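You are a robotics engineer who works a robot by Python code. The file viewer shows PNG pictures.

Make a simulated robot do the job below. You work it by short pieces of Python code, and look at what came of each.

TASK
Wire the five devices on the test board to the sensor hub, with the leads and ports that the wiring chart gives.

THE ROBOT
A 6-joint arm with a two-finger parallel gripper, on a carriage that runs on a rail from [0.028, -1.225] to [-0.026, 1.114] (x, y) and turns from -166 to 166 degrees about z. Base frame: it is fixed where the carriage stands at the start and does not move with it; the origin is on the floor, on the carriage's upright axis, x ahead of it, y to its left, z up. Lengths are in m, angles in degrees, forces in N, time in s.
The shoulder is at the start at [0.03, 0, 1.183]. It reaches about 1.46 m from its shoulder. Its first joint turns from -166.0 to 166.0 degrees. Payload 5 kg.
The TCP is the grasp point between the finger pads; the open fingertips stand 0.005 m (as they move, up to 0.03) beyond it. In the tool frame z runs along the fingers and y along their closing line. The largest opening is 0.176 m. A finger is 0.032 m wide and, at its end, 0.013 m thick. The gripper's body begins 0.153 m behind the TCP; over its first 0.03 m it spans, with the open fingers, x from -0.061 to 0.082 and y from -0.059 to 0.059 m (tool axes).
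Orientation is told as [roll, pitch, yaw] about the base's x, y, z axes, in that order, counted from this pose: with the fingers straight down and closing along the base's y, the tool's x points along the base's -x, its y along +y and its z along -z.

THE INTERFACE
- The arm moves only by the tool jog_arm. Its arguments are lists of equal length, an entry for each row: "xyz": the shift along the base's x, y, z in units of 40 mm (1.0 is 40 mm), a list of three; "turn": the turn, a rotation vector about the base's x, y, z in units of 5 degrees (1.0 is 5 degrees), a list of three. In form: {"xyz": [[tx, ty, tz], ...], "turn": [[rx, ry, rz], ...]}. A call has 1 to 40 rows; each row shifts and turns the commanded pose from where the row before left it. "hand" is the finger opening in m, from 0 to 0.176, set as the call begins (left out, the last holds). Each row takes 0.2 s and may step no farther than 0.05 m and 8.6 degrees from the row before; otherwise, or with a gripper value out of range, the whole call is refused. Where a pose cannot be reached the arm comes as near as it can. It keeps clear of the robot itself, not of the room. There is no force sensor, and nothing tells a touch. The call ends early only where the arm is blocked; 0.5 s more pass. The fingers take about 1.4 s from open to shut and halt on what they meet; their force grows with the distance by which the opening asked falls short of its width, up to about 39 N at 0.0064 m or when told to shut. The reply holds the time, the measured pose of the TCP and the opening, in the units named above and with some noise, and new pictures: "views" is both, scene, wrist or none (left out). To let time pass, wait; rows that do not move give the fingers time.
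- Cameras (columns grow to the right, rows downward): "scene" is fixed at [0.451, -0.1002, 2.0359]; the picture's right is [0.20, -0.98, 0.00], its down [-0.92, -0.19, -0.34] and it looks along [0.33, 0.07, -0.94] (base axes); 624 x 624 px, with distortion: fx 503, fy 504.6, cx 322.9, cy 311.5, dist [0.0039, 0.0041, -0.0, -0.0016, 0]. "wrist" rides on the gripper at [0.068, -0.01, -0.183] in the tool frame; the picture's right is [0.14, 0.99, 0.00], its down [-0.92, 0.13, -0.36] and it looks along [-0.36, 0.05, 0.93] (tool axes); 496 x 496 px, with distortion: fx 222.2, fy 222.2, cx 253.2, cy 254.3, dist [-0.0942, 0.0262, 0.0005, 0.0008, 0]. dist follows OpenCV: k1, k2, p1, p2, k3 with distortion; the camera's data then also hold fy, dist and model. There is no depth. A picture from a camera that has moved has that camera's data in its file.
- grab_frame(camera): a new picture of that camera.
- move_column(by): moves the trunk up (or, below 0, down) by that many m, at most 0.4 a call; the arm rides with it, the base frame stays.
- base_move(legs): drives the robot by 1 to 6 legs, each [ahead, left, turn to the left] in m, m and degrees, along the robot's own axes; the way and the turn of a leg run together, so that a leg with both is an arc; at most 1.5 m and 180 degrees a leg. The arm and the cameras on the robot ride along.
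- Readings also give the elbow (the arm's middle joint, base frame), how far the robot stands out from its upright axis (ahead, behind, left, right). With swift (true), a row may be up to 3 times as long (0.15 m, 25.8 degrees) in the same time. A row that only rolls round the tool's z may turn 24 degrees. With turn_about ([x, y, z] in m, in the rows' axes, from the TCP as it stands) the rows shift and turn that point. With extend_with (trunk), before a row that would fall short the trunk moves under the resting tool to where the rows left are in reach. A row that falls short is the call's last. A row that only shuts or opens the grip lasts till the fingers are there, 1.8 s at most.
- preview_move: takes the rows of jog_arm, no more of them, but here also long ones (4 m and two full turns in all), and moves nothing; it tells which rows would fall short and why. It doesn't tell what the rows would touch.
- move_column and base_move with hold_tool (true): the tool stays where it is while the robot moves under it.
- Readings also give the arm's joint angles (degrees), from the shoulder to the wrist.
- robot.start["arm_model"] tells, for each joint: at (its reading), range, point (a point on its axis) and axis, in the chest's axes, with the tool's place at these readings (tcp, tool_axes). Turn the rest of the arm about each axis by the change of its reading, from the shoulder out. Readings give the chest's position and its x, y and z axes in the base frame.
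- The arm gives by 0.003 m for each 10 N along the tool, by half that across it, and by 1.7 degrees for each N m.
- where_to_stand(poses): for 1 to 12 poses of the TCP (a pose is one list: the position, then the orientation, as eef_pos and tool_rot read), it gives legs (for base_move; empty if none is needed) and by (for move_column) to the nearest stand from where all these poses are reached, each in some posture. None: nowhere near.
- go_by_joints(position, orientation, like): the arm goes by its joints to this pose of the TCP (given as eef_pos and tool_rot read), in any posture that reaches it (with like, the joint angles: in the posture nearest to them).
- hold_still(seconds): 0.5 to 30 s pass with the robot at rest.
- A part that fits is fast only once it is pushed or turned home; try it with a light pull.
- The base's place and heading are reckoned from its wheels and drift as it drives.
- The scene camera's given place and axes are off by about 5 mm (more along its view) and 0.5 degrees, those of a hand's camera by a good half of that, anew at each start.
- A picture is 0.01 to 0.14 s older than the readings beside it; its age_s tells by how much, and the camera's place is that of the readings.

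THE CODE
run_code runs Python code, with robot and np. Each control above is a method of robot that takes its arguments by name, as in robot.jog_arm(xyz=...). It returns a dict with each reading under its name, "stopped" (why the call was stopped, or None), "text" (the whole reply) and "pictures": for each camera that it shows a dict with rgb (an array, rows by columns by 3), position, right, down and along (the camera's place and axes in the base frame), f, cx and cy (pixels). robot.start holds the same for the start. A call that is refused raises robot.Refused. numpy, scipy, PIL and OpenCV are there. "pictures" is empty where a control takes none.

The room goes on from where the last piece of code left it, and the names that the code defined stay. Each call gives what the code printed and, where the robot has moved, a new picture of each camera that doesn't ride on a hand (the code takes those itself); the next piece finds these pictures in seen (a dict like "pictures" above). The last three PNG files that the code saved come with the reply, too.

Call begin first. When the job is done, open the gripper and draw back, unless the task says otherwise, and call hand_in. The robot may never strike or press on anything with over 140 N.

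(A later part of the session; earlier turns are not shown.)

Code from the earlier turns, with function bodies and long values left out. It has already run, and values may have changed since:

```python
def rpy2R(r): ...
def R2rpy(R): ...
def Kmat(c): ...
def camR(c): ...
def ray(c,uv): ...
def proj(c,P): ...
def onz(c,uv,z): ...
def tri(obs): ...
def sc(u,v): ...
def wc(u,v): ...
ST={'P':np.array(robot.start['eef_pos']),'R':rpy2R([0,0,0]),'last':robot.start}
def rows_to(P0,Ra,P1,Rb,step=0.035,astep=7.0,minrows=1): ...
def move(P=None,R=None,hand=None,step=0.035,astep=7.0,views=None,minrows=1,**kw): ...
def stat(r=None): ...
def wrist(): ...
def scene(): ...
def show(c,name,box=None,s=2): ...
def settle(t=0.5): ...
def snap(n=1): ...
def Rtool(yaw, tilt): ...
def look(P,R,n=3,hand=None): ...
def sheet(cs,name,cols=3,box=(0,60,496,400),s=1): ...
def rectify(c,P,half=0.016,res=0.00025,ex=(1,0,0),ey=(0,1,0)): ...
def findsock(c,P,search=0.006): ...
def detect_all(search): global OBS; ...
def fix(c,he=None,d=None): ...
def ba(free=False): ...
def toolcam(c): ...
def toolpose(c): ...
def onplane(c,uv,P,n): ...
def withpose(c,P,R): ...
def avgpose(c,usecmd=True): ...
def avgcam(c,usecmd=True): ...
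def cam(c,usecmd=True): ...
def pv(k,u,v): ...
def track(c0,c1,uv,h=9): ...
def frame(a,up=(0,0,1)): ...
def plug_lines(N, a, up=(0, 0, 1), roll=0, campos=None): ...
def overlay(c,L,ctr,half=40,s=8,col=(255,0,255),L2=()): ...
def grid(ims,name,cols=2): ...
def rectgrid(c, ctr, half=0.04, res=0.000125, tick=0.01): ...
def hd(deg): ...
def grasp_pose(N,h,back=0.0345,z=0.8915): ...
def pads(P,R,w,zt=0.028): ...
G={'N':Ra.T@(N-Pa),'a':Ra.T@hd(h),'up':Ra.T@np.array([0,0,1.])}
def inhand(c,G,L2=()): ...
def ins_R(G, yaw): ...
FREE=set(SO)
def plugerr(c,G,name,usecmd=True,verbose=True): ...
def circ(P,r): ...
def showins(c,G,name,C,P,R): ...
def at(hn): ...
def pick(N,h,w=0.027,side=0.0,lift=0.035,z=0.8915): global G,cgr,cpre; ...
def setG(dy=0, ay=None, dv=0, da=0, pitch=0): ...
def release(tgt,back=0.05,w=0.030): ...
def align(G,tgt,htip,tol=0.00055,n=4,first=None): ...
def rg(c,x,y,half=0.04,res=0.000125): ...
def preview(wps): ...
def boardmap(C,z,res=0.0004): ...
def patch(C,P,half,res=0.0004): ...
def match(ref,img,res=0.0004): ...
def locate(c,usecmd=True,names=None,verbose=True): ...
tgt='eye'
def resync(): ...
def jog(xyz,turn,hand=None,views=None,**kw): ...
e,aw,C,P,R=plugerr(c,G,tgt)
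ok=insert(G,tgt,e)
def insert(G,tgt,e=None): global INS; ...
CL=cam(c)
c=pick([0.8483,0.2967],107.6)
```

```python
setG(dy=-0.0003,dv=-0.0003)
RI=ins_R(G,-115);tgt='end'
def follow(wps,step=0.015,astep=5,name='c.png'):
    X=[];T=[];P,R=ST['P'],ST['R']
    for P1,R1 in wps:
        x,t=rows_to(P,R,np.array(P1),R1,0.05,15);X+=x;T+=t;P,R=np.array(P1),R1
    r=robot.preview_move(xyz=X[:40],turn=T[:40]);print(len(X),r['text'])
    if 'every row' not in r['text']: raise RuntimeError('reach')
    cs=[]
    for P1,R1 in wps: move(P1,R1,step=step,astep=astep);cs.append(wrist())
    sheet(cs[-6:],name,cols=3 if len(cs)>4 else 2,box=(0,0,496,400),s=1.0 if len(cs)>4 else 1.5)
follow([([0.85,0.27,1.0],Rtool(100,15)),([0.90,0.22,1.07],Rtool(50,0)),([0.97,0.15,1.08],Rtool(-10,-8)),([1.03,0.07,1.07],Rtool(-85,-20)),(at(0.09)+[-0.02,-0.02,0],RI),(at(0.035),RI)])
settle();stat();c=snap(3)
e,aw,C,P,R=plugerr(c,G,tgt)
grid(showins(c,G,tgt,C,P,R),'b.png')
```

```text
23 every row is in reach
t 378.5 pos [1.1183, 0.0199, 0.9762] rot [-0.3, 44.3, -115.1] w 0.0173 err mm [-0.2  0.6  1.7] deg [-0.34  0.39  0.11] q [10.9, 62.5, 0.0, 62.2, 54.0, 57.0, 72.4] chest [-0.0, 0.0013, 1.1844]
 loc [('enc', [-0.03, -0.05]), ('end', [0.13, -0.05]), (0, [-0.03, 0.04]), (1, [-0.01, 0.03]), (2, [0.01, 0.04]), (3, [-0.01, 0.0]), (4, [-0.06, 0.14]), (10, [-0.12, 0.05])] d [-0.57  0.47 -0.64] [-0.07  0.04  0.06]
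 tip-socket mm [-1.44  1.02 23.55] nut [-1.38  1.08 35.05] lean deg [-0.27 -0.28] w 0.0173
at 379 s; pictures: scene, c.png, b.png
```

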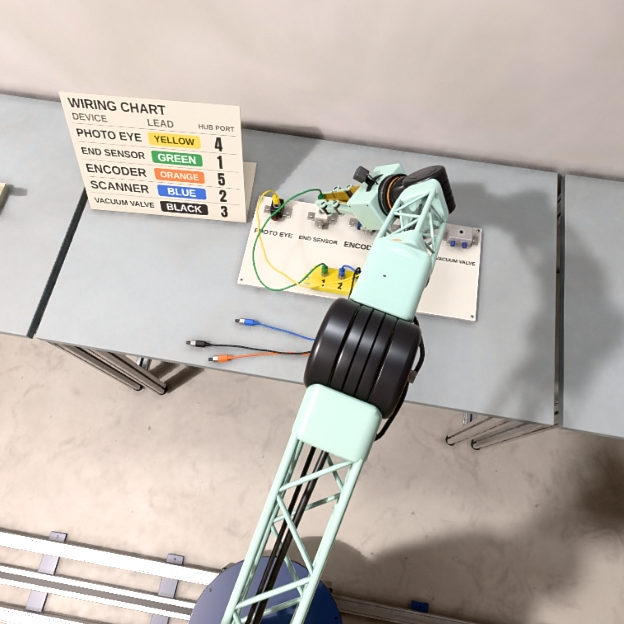

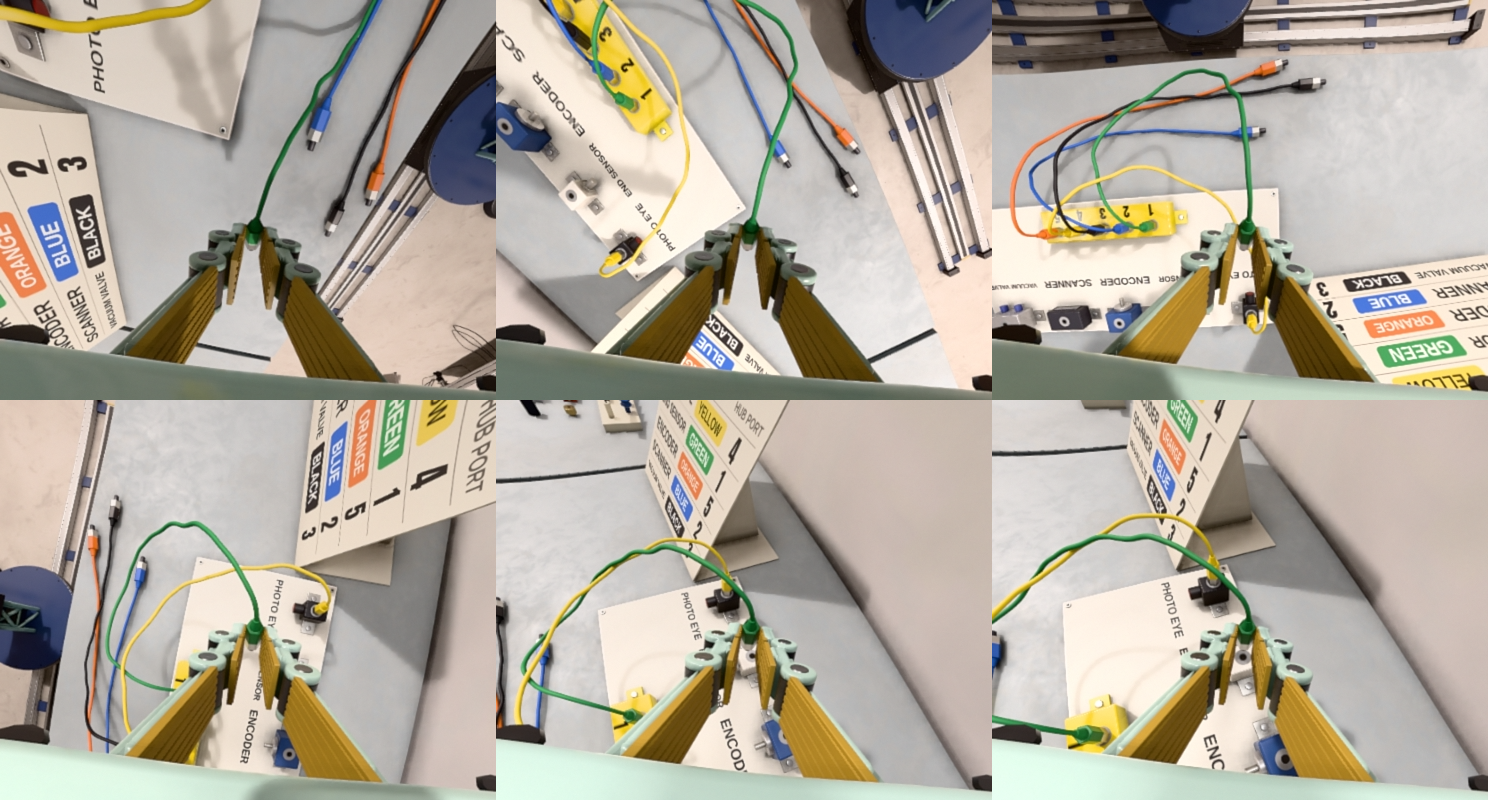

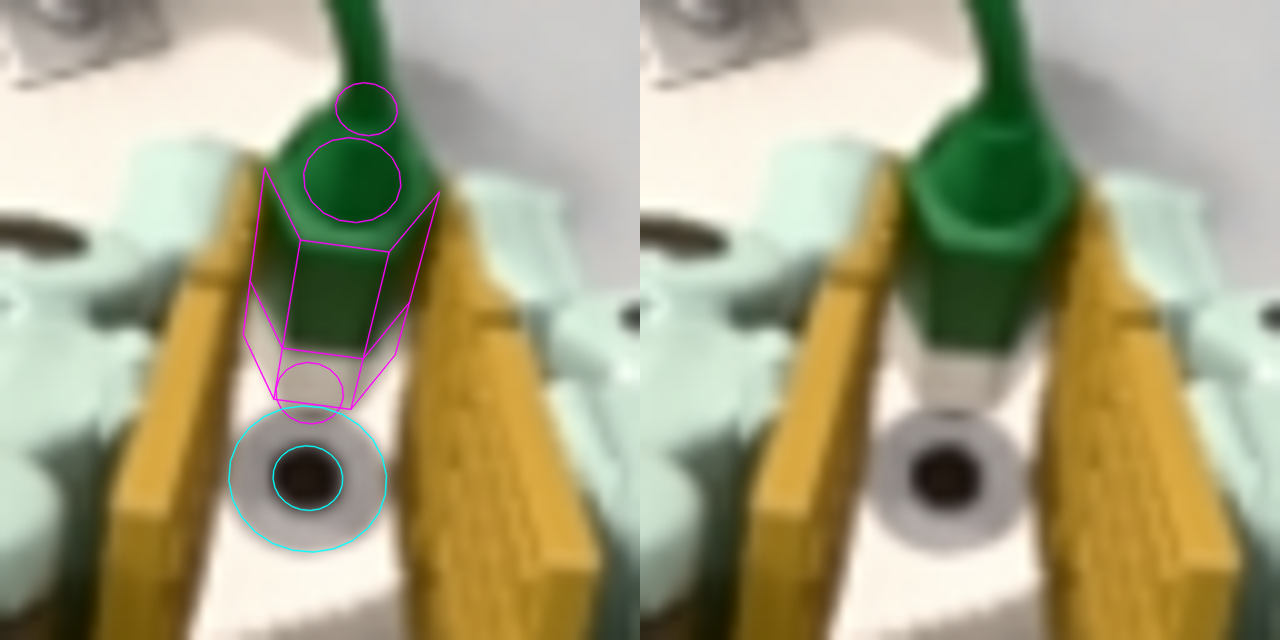

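```python
ok=insert(G,tgt,e);print(ok)
if ok: release(tgt)
```

```text
n 8 tip-socket mm [-0.12  0.2  15.53] nut [-0.05  0.26 27.03] lean deg [-0.31 -0.29] w 0.0173
 n 6 tip-socket mm [-0.15  0.18  3.5 ] nut [-0.11  0.23 15.  ] lean deg [-0.22 -0.25] w 0.0173
cmd tip -1.0 n 6 tip-socket mm [-0.4   0.35 -0.95] nut [-0.33  0.41 10.55] lean deg [-0.34 -0.29] w 0.0173
cmd tip -3.5 n 6 tip-socket mm [-0.35  0.39 -2.55] nut [-0.32  0.38  8.95] lean deg [-0.15  0.03] w 0.0173
cmd tip -6.0 n 6 tip-socket mm [-0.33  0.42 -4.78] nut [-0.29  0.41  6.72] lean deg [-0.19  0.05] w 0.0173
cmd tip -9.0 n 6 tip-socket mm [-0.38  0.3  -5.84] nut [-0.33  0.27  5.66] lean deg [-0.27  0.12] w 0.0173
cmd tip -12.0 n 7 tip-socket mm [-0.28  0.33 -7.06] nut [-0.22  0.28  4.44] lean deg [-0.27  0.29] w 0.0173
cmd tip -14.0 n 7 tip-socket mm [-0.34  0.29 -9.76] nut [-0.29  0.26  1.74] lean deg [-0.25  0.12] w 0.0173
cmd tip -15.5 n 7 tip-socket mm [ -0.33   0.26 -11.04] nut [-0.33  0.2   0.46] lean deg [0.03 0.26] w 0.0173
cmd tip -17.0 n 7 tip-socket mm [ -0.33   0.31 -11.24] nut [-0.33  0.22  0.25] lean deg [-0.03  0.43] w 0.0173
pull  cmd -9.2 n 7 tip-socket mm [ -0.43   0.09 -11.07] nut [-0.36  0.16  0.43] lean deg [-0.33 -0.35] w 0.0173
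True
 n 8
at 395 s; pictures: scene, a.png, b.png, c.png
```

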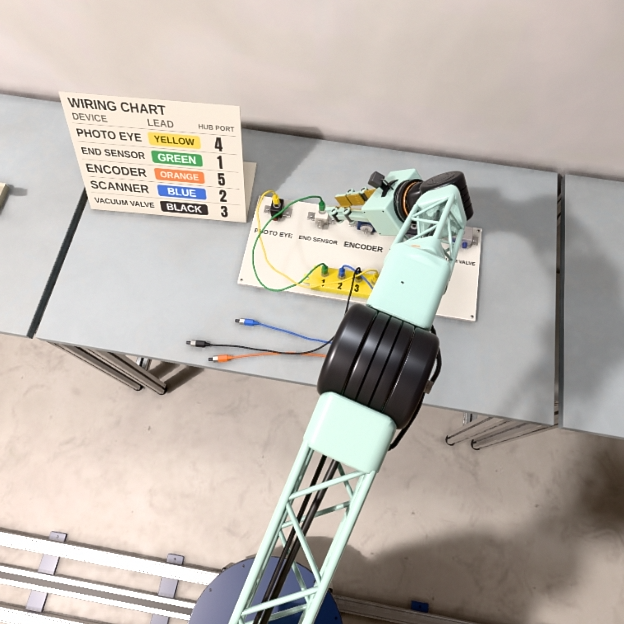

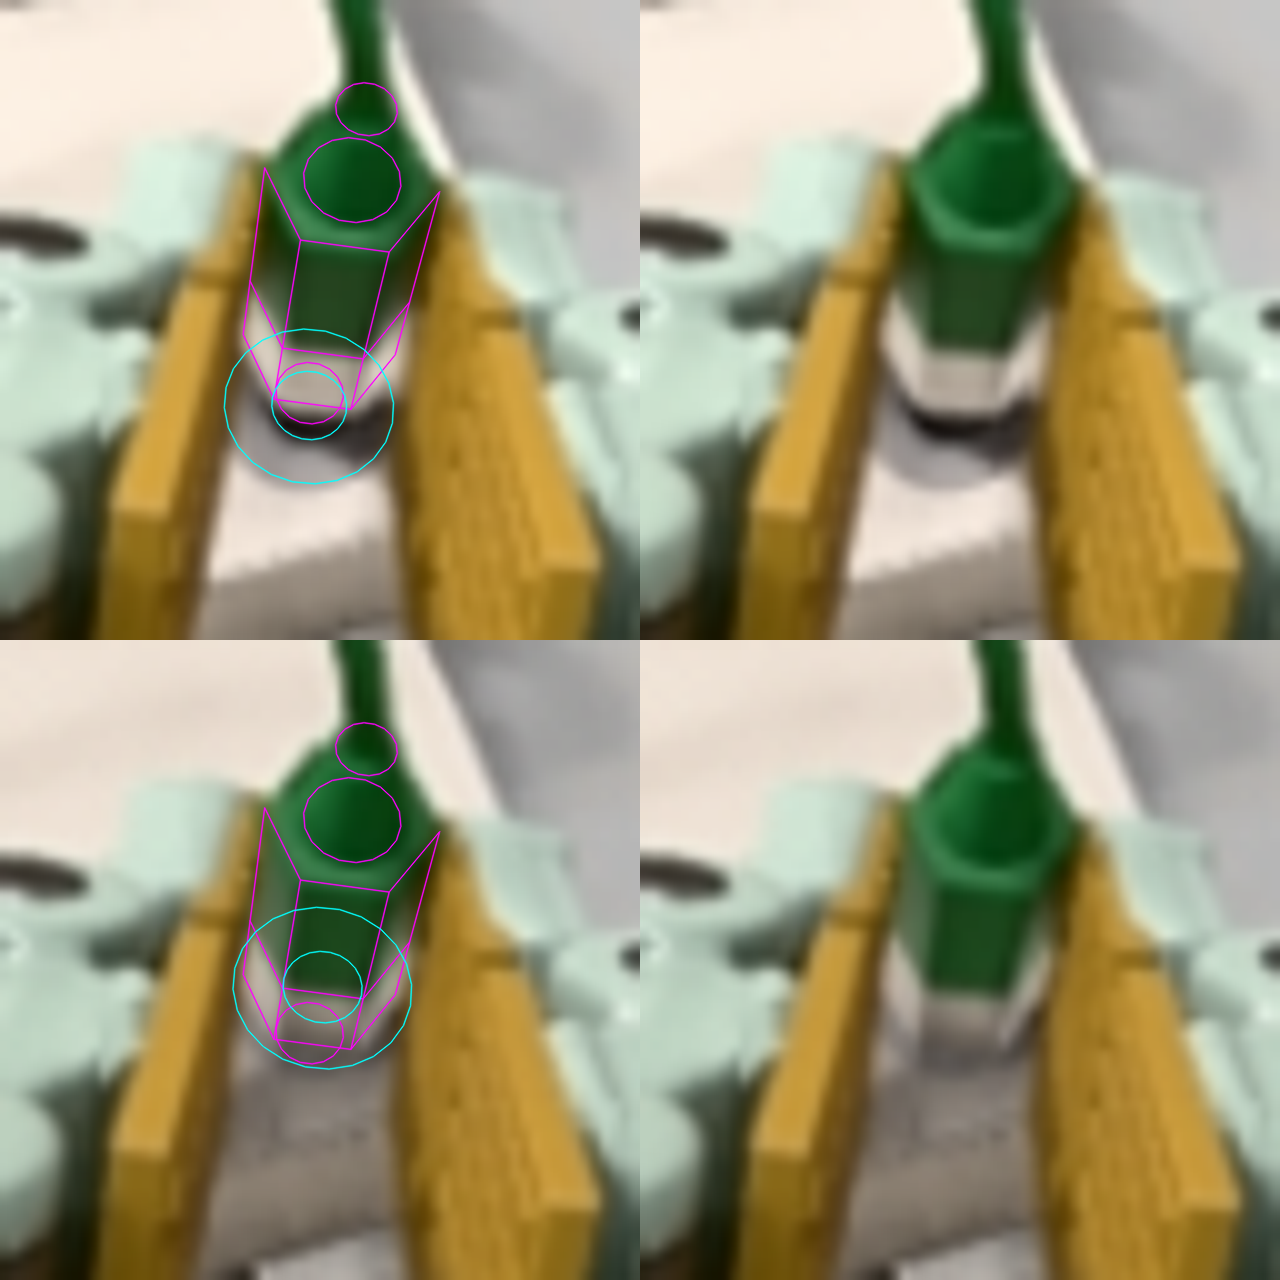

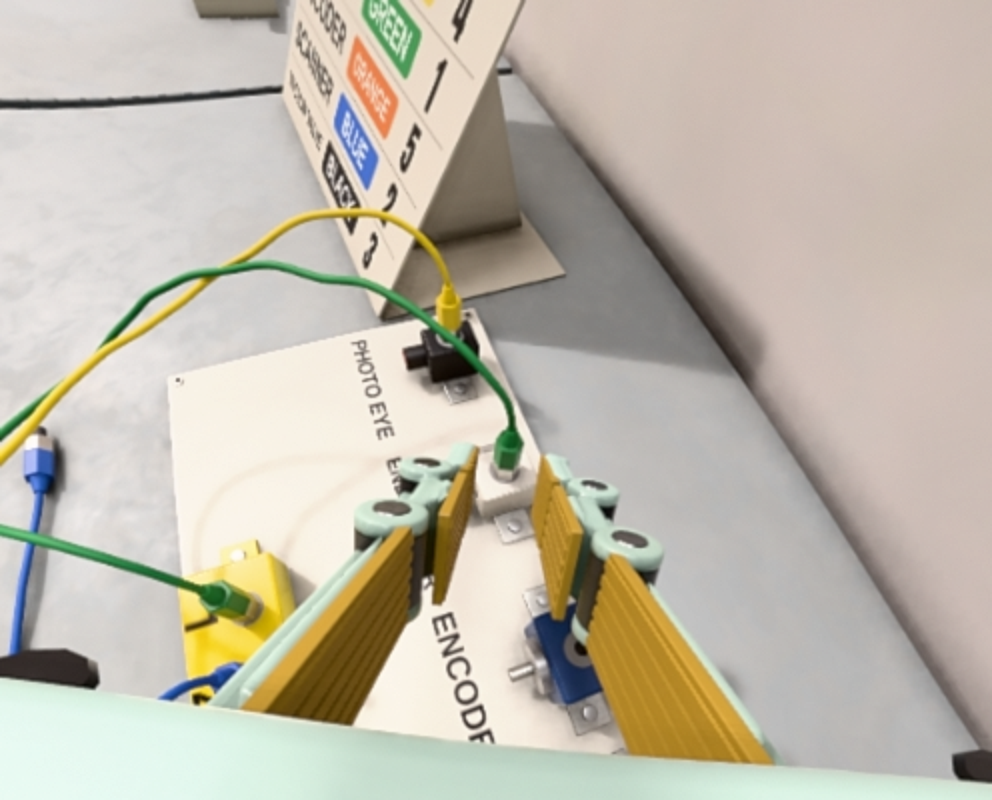

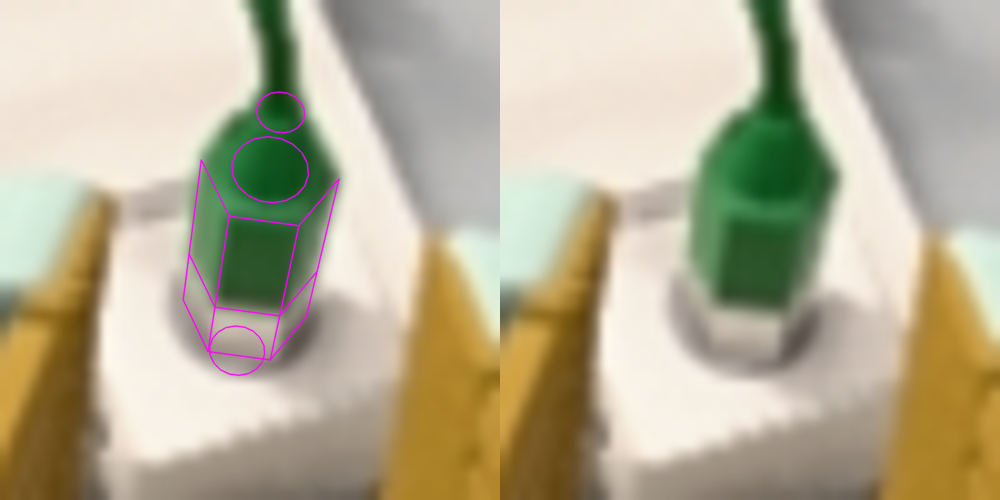

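```python
follow([(ST['P']+[-0.01,-0.03,0.13],ST['R']),([0.97,0.0,1.13],Rtool(-70,-10)),([0.85,0.08,1.13],Rtool(0,-5)),([0.76,0.2,1.10],Rtool(90,-10))])
c=look([0.73,0.20,0.97],Rtool(95,-20),hand=0.12);CL=cam(c)
show(c,'b.png',(0,0,496,400),2)
grid([rg(CL,0.71,0.20),rg(CL,0.73,0.27)],'a.png')
```

```text
19 every row is in reach
t 410.4 pos [0.7303, 0.2023, 0.9696] rot [-0.2, 19.9, 94.8] w 0.1202 err mm [ 0.3  2.3 -0.4] deg [ 0.12 -0.18 -0.13] q [-24.6, 40.7, 0.0, 105.1, -27.4, 44.3, -48.8] chest [-0.0012, -0.0002, 1.1838]
at 410 s; pictures: scene, c.png, b.png, a.png
```

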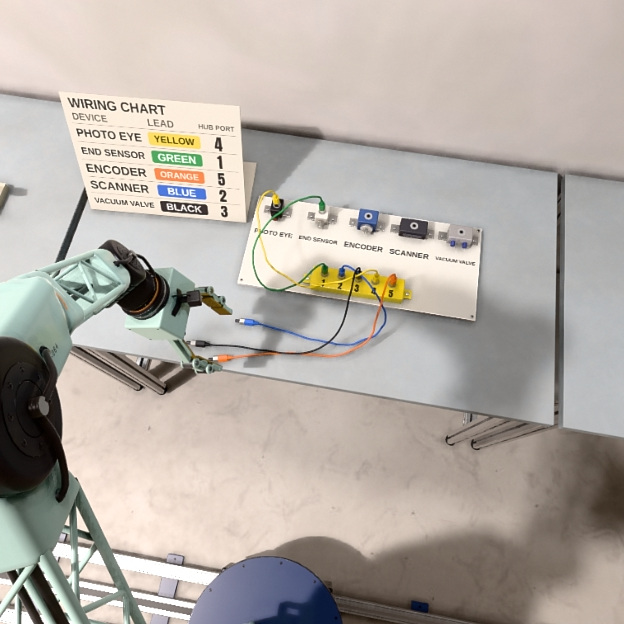

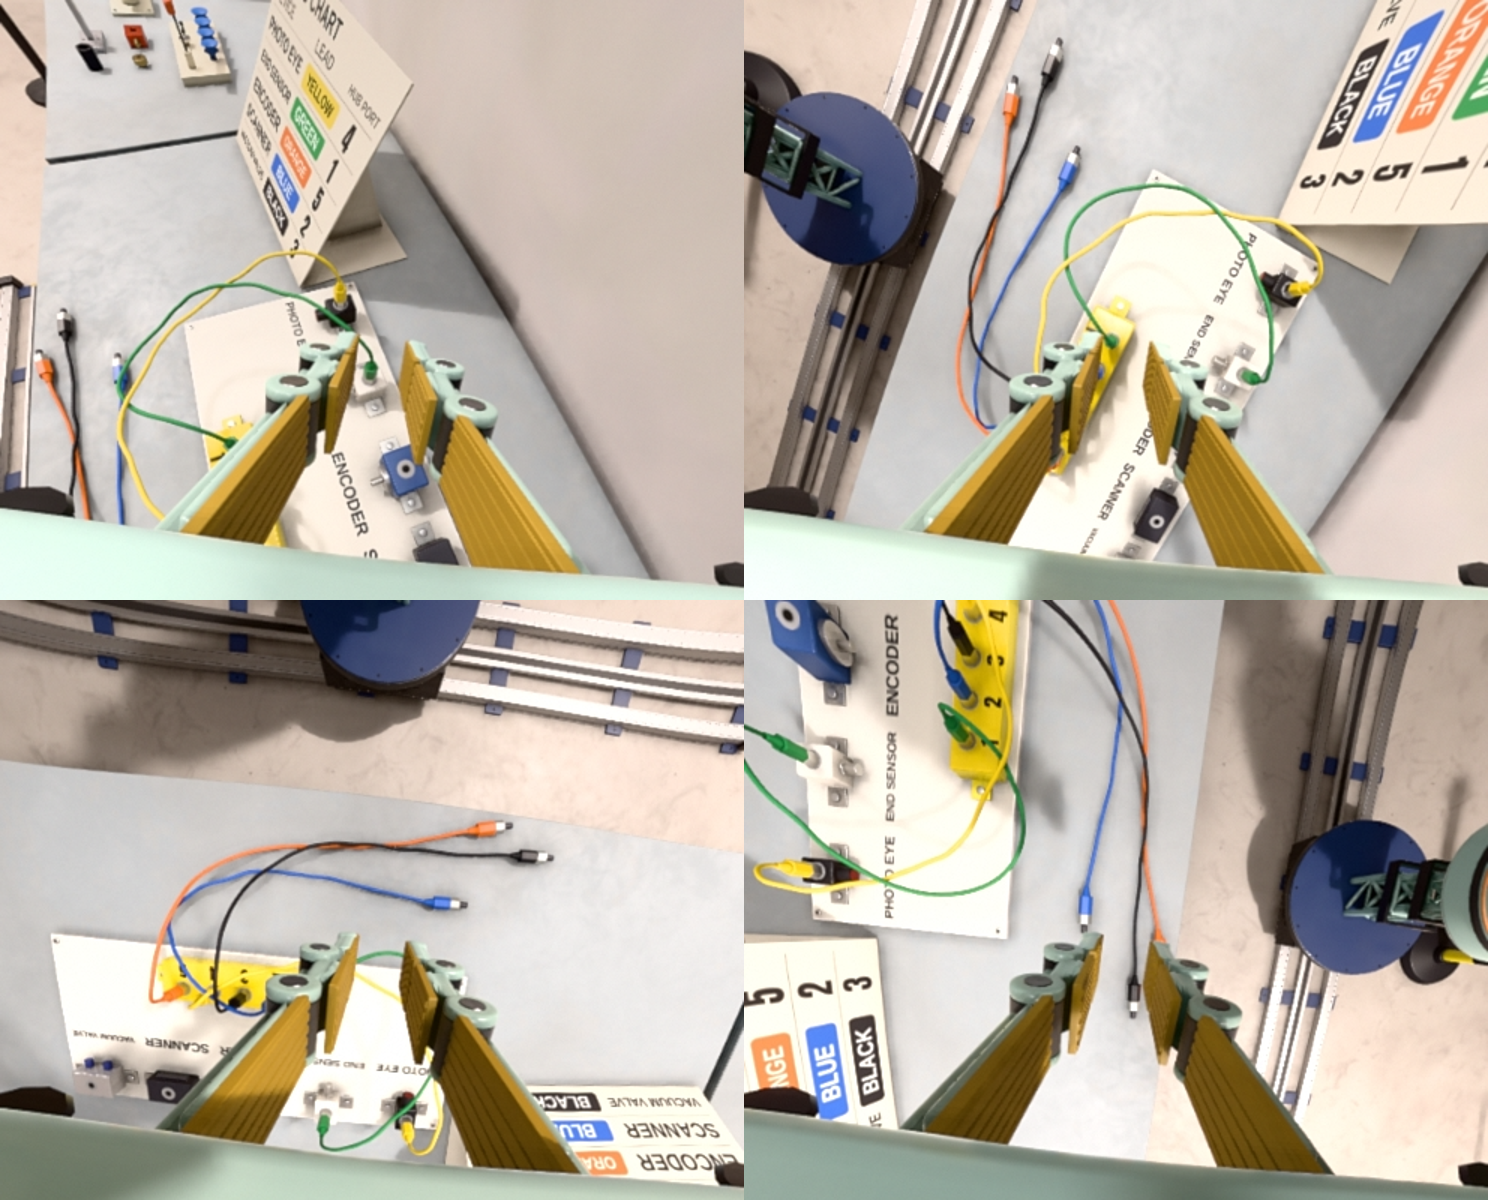

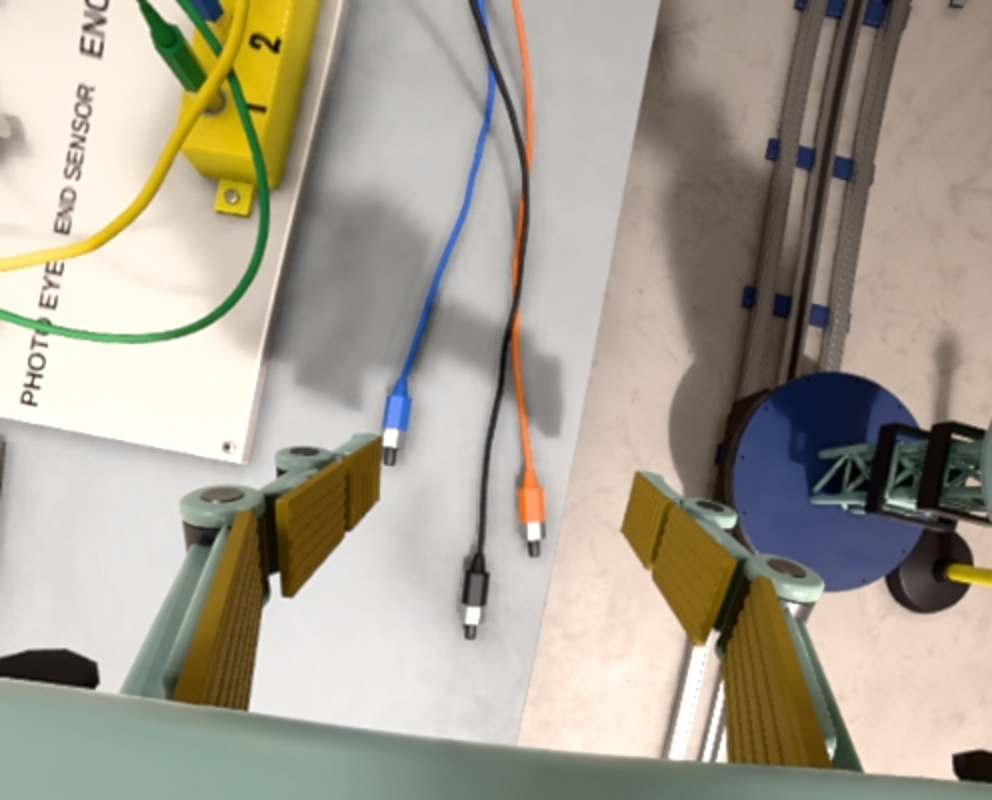

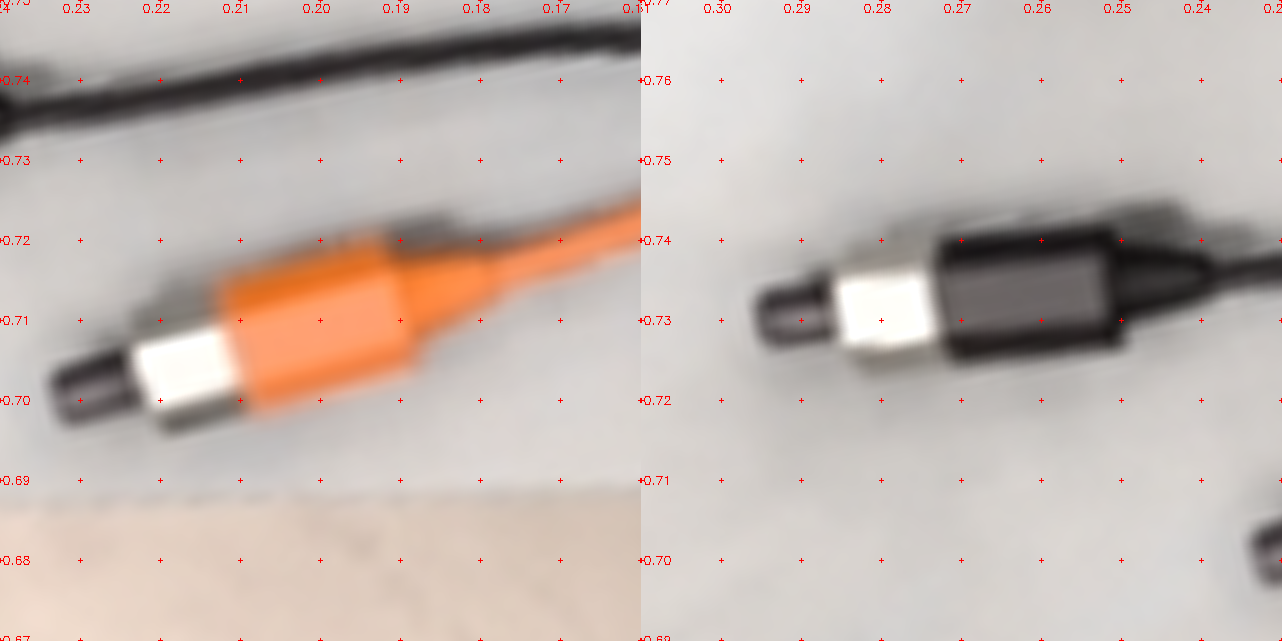

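```python
P_,R_=grasp_pose([0.7028,0.2224],105)
preview([(P_+[0,0,0.045],R_),(P_,R_)])
c=pick([0.7028,0.2224],105,w=0.025)
follow([([0.685,0.16,0.97],Rtool(105,30)),([0.68,0.12,1.04],Rtool(100,10))])
```

```text
every row is in reach
t 416.3 pos [0.7126, 0.1893, 0.8929] rot [-0.3, -45.0, 104.8] w 0.0247 err mm [1.3 1.3 1.4] deg [ 0.05 -0.2  -0.41] q [3.0, 51.5, 0.0, 108.0, 56.5, 54.0, -155.9] chest [-0.0012, -0.0002, 1.1838]
t 418.3 pos [0.7125, 0.1893, 0.8928] rot [-0.3, -45.0, 104.8] w 0.0173 err mm [1.2 1.3 1.3] deg [ 0.05 -0.2  -0.41] q [3.0, 51.5, 0.0, 108.0, 56.5, 54.0, -155.9] chest [-0.0012, -0.0002, 1.1838]
{'N': array([-0.0067,  0.0009,  0.0423]), 'a': array([-0.7072,  0.0038,  0.707 ]), 'up': array([-0.707 , -0.0019, -0.7072])}
w 0.0173
4 every row is in reach
at 424 s; pictures: scene, a.png, c.png
```

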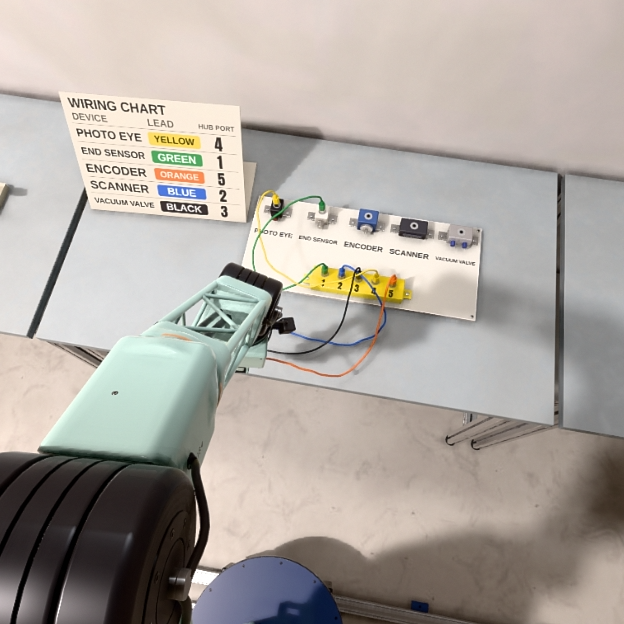

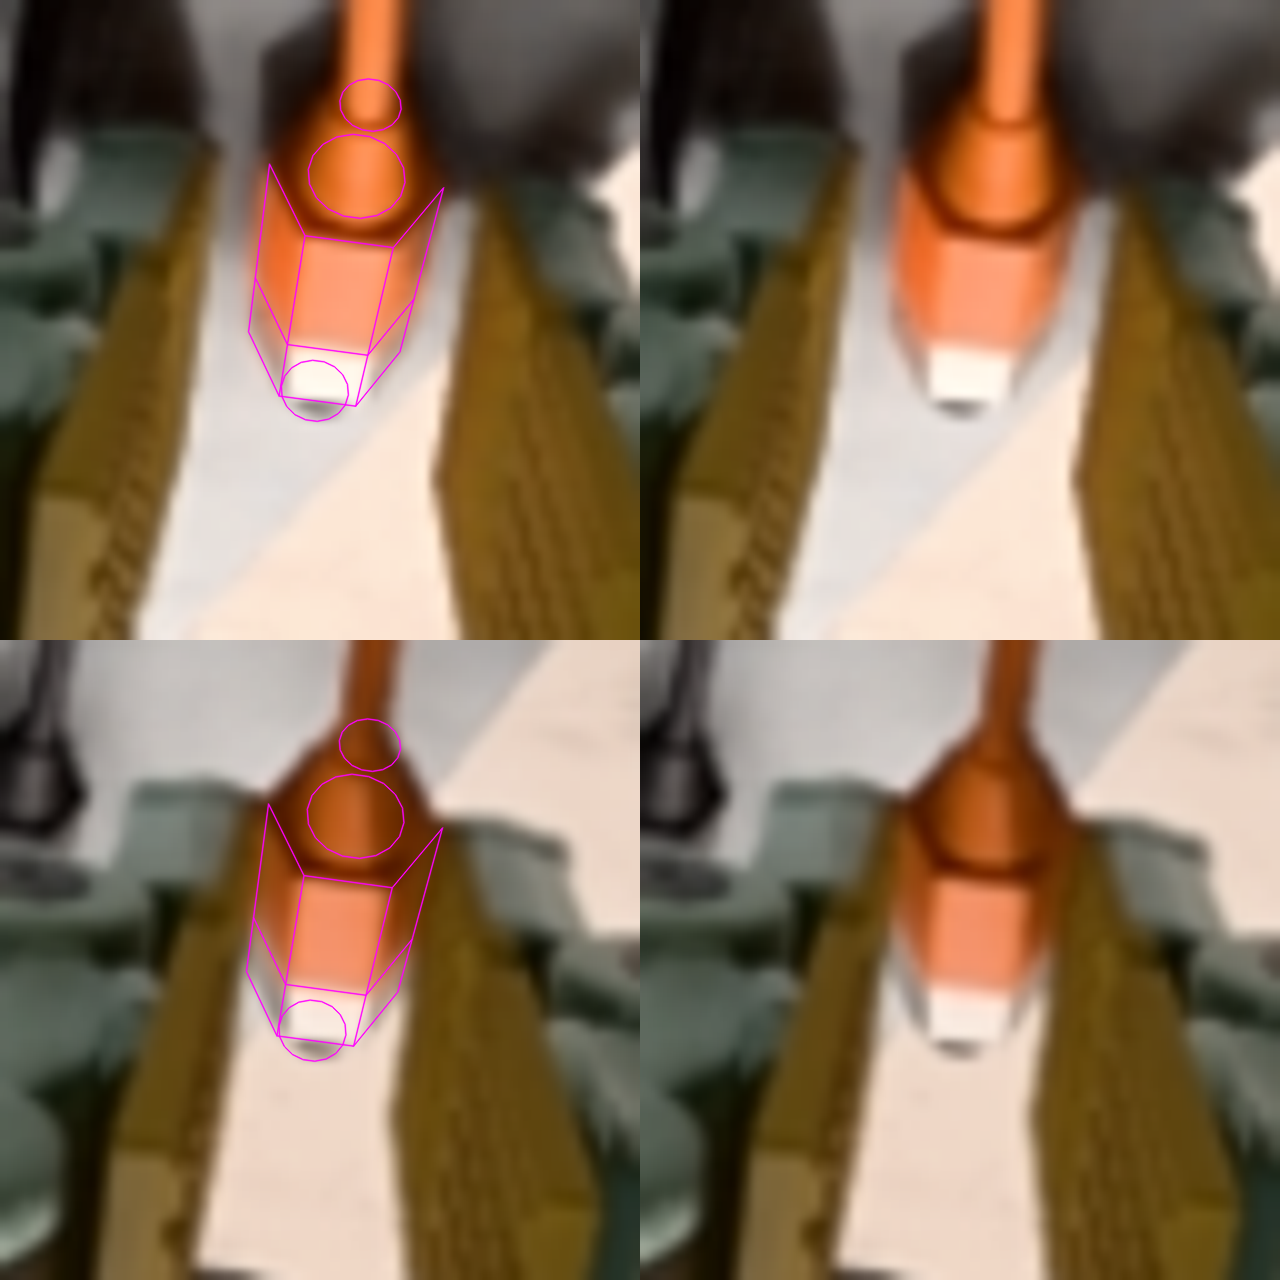

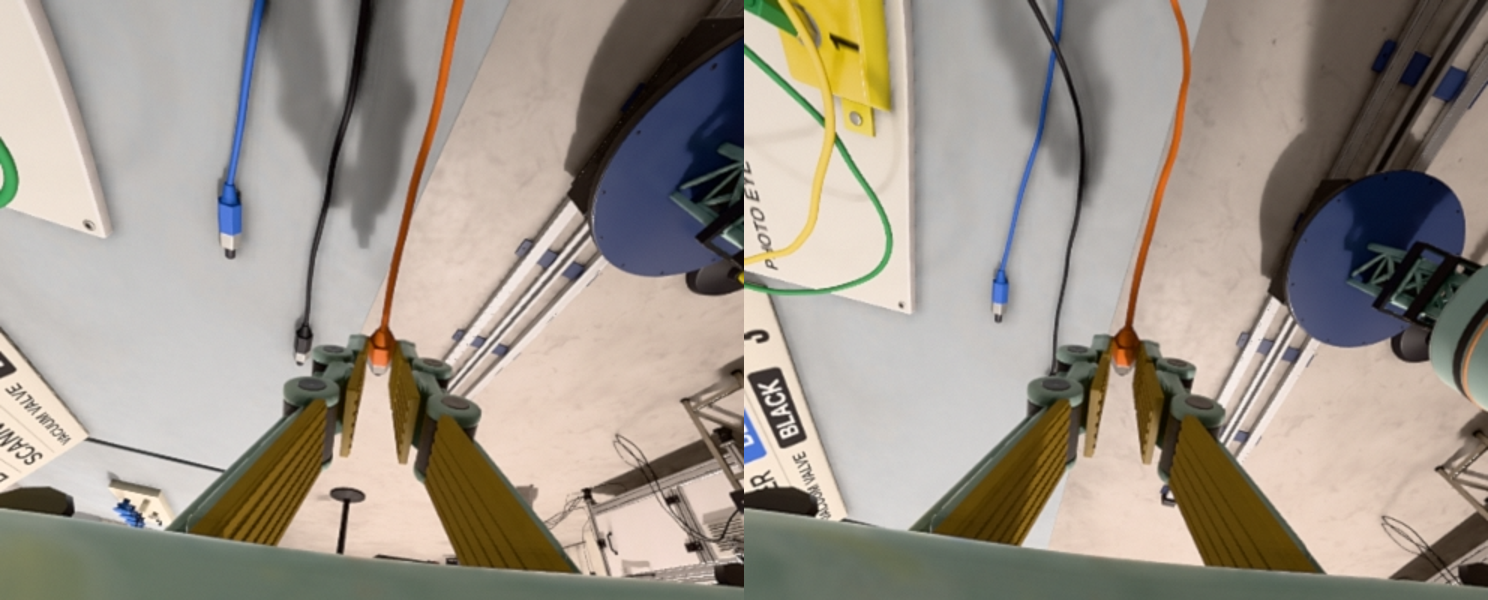

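```python
setG(dy=-0.0002,ay=0.005)
RI=ins_R(G,-120);tgt='enc'
follow([([0.78,0.15,1.16],Rtool(80,5)),([0.92,0.17,1.17],Rtool(35,0)),([1.03,0.10,1.14],Rtool(-20,0)),([1.07,-0.02,1.10],Rtool(-100,-20)),(at(0.09)+[-0.01,-0.01,0],RI),(at(0.035),RI)])
settle();stat();c=snap(3)
e,aw,C,P,R=plugerr(c,G,tgt)
grid(showins(c,G,tgt,C,P,R),'b.png')
```

```text
23 every row is in reach
t 440.0 pos [1.1211, -0.0995, 0.9868] rot [-0.9, 45.1, -120.5] w 0.0175 err mm [2.2 0.9 1.8] deg [0.25 0.26 0.14] q [17.4, 63.3, 0.0, 59.1, 53.2, 59.7, 73.6] chest [-0.0012, -0.0002, 1.1838]
 loc [('enc', [0.06, -0.04]), (3, [0.01, -0.03]), (4, [0.0, 0.12]), (5, [-0.06, 0.01]), (6, [0.02, 0.06]), (7, [0.05, 0.02]), (8, [-0.0, 0.05]), (14, [-0.09, -0.01]), (15, [-0.06, -0.07])] d [ 0.02  0.24 -0.65] [-0.08  0.   -0.  ]
 tip-socket mm [ 0.69  0.79 23.45] nut [ 0.73  0.78 34.95] lean deg [-0.15  0.05] w 0.0175
at 440 s; pictures: scene, c.png, b.png
```

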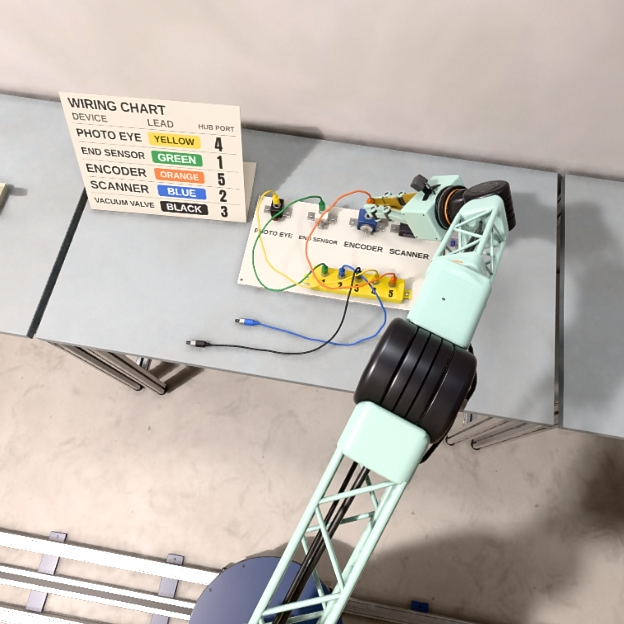

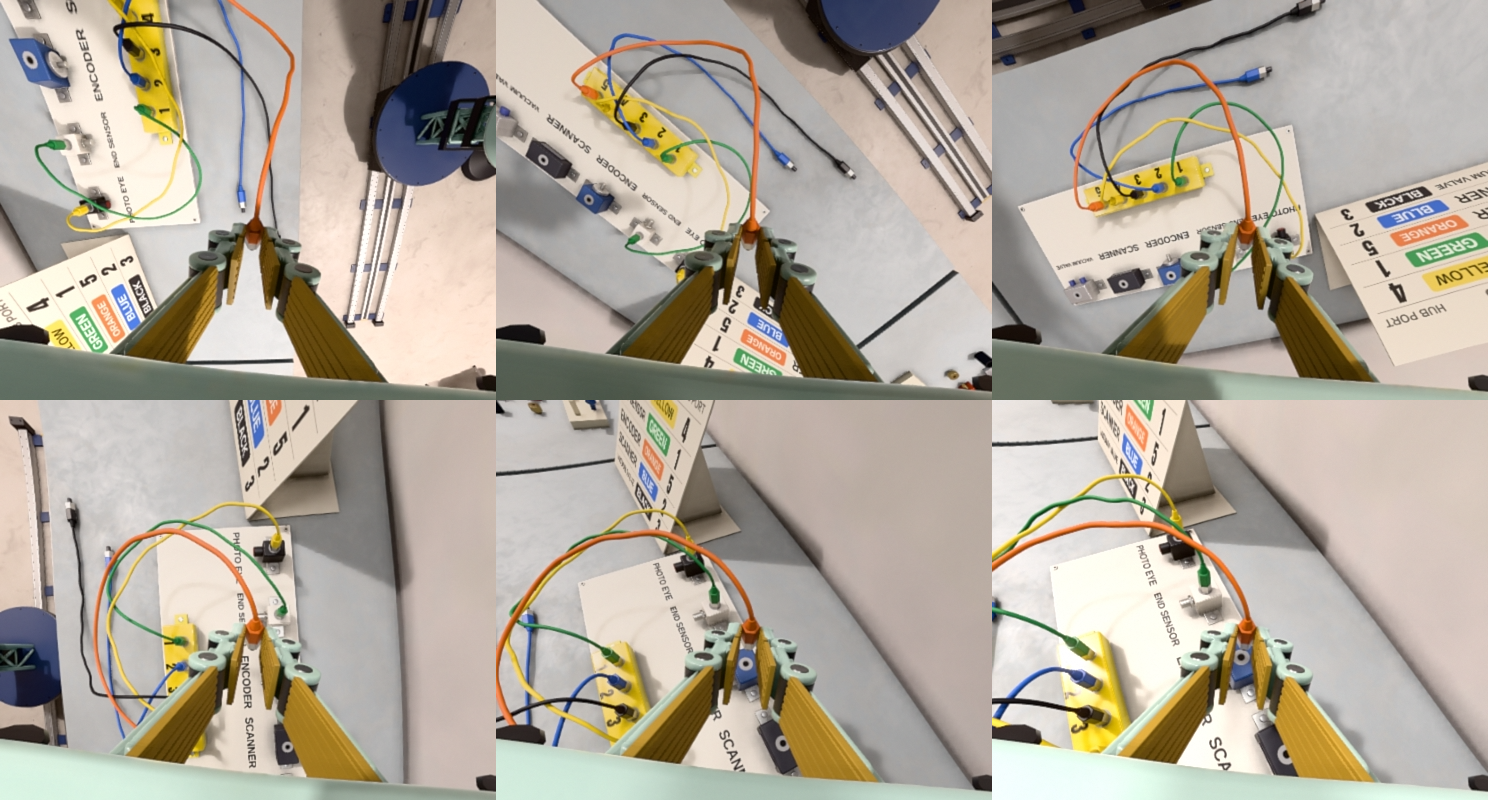

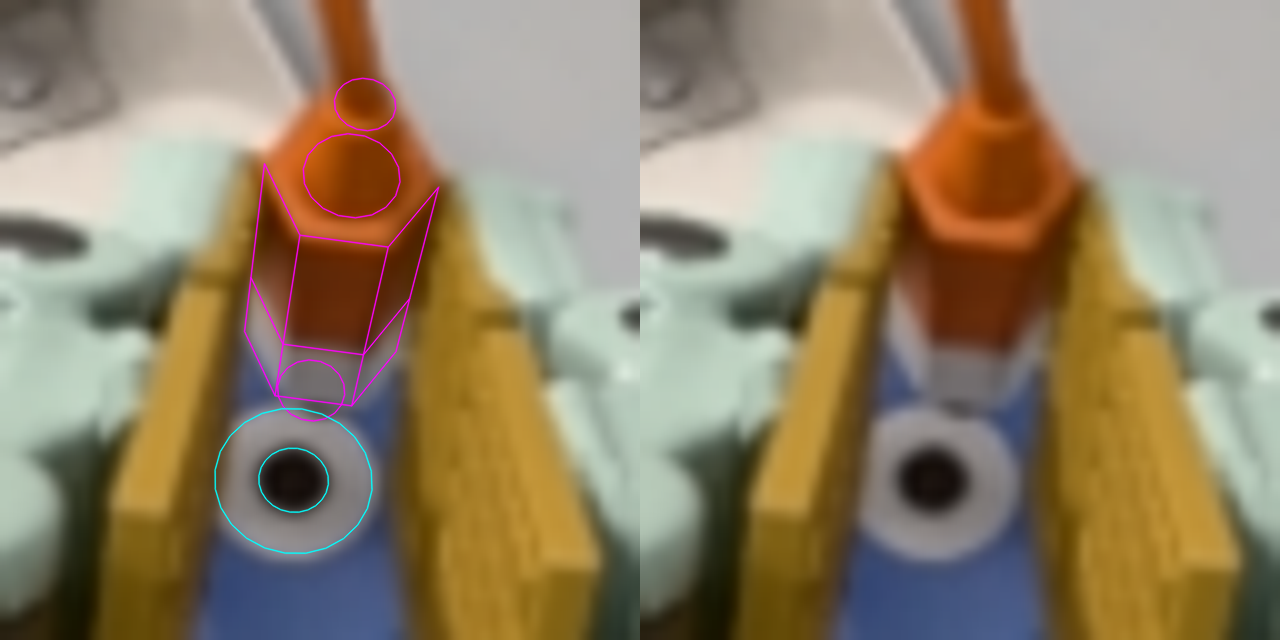

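```python
setG(dy=0.0003,ay=0.014);RI=ins_R(G,-120);move(at(0.035)-[0.0007,0.0008,0],RI)
ok=insert(G,tgt);print(ok)
if ok: release(tgt)
```

```text
n 9 tip-socket mm [-0.6  -0.21 23.29] nut [-0.54 -0.23 34.79] lean deg [-0.31  0.12] w 0.0175
 n 9 tip-socket mm [ 0.28 -0.09 18.47] nut [ 0.34 -0.12 29.97] lean deg [-0.29  0.14] w 0.0172
 n 9 tip-socket mm [-0.21  0.06 16.72] nut [-0.14  0.03 28.22] lean deg [-0.33  0.16] w 0.0172
 n 10 tip-socket mm [0.49 0.46 3.  ] nut [ 0.55  0.42 14.5 ] lean deg [-0.28  0.17] w 0.0172
cmd tip -1.0 n 10 tip-socket mm [-0.66  0.04 -1.01] nut [-0.53 -0.01 10.49] lean deg [-0.62  0.28] w 0.0172
cmd tip -3.5 n 10 tip-socket mm [-0.67  0.07 -2.73] nut [-0.56  0.01  8.77] lean deg [-0.55  0.3 ] w 0.0172
cmd tip -6.0 n 10 tip-socket mm [-0.63  0.03 -4.58] nut [-0.51 -0.05  6.92] lean deg [-0.57  0.38] w 0.0172
cmd tip -9.0 n 10 tip-socket mm [-0.55  0.03 -6.25] nut [-0.54 -0.04  5.25] lean deg [-0.04  0.36] w 0.0172
cmd tip -12.0 n 10 tip-socket mm [-0.44 -0.02 -7.09] nut [-0.43 -0.11  4.41] lean deg [-0.05  0.46] w 0.0172
cmd tip -14.0 n 10 tip-socket mm [-0.39 -0.09 -9.85] nut [-0.37 -0.17  1.65] lean deg [-0.05  0.38] w 0.0172
cmd tip -15.5 n 10 tip-socket mm [ -0.37  -0.06 -11.5 ] nut [-0.39 -0.16 -0.  ] lean deg [0.1  0.48] w 0.0172
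cmd tip -17.0 n 10 tip-socket mm [ -0.36  -0.06 -11.59] nut [-0.38 -0.19 -0.09] lean deg [0.1  0.65] w 0.0172
pull  cmd -9.6 n 10 tip-socket mm [ -0.42  -0.18 -11.41] nut [-0.35 -0.19  0.09] lean deg [-0.34  0.04] w 0.0172
True
 n 9
at 459 s; pictures: scene, a.png, b.png, c.png
```

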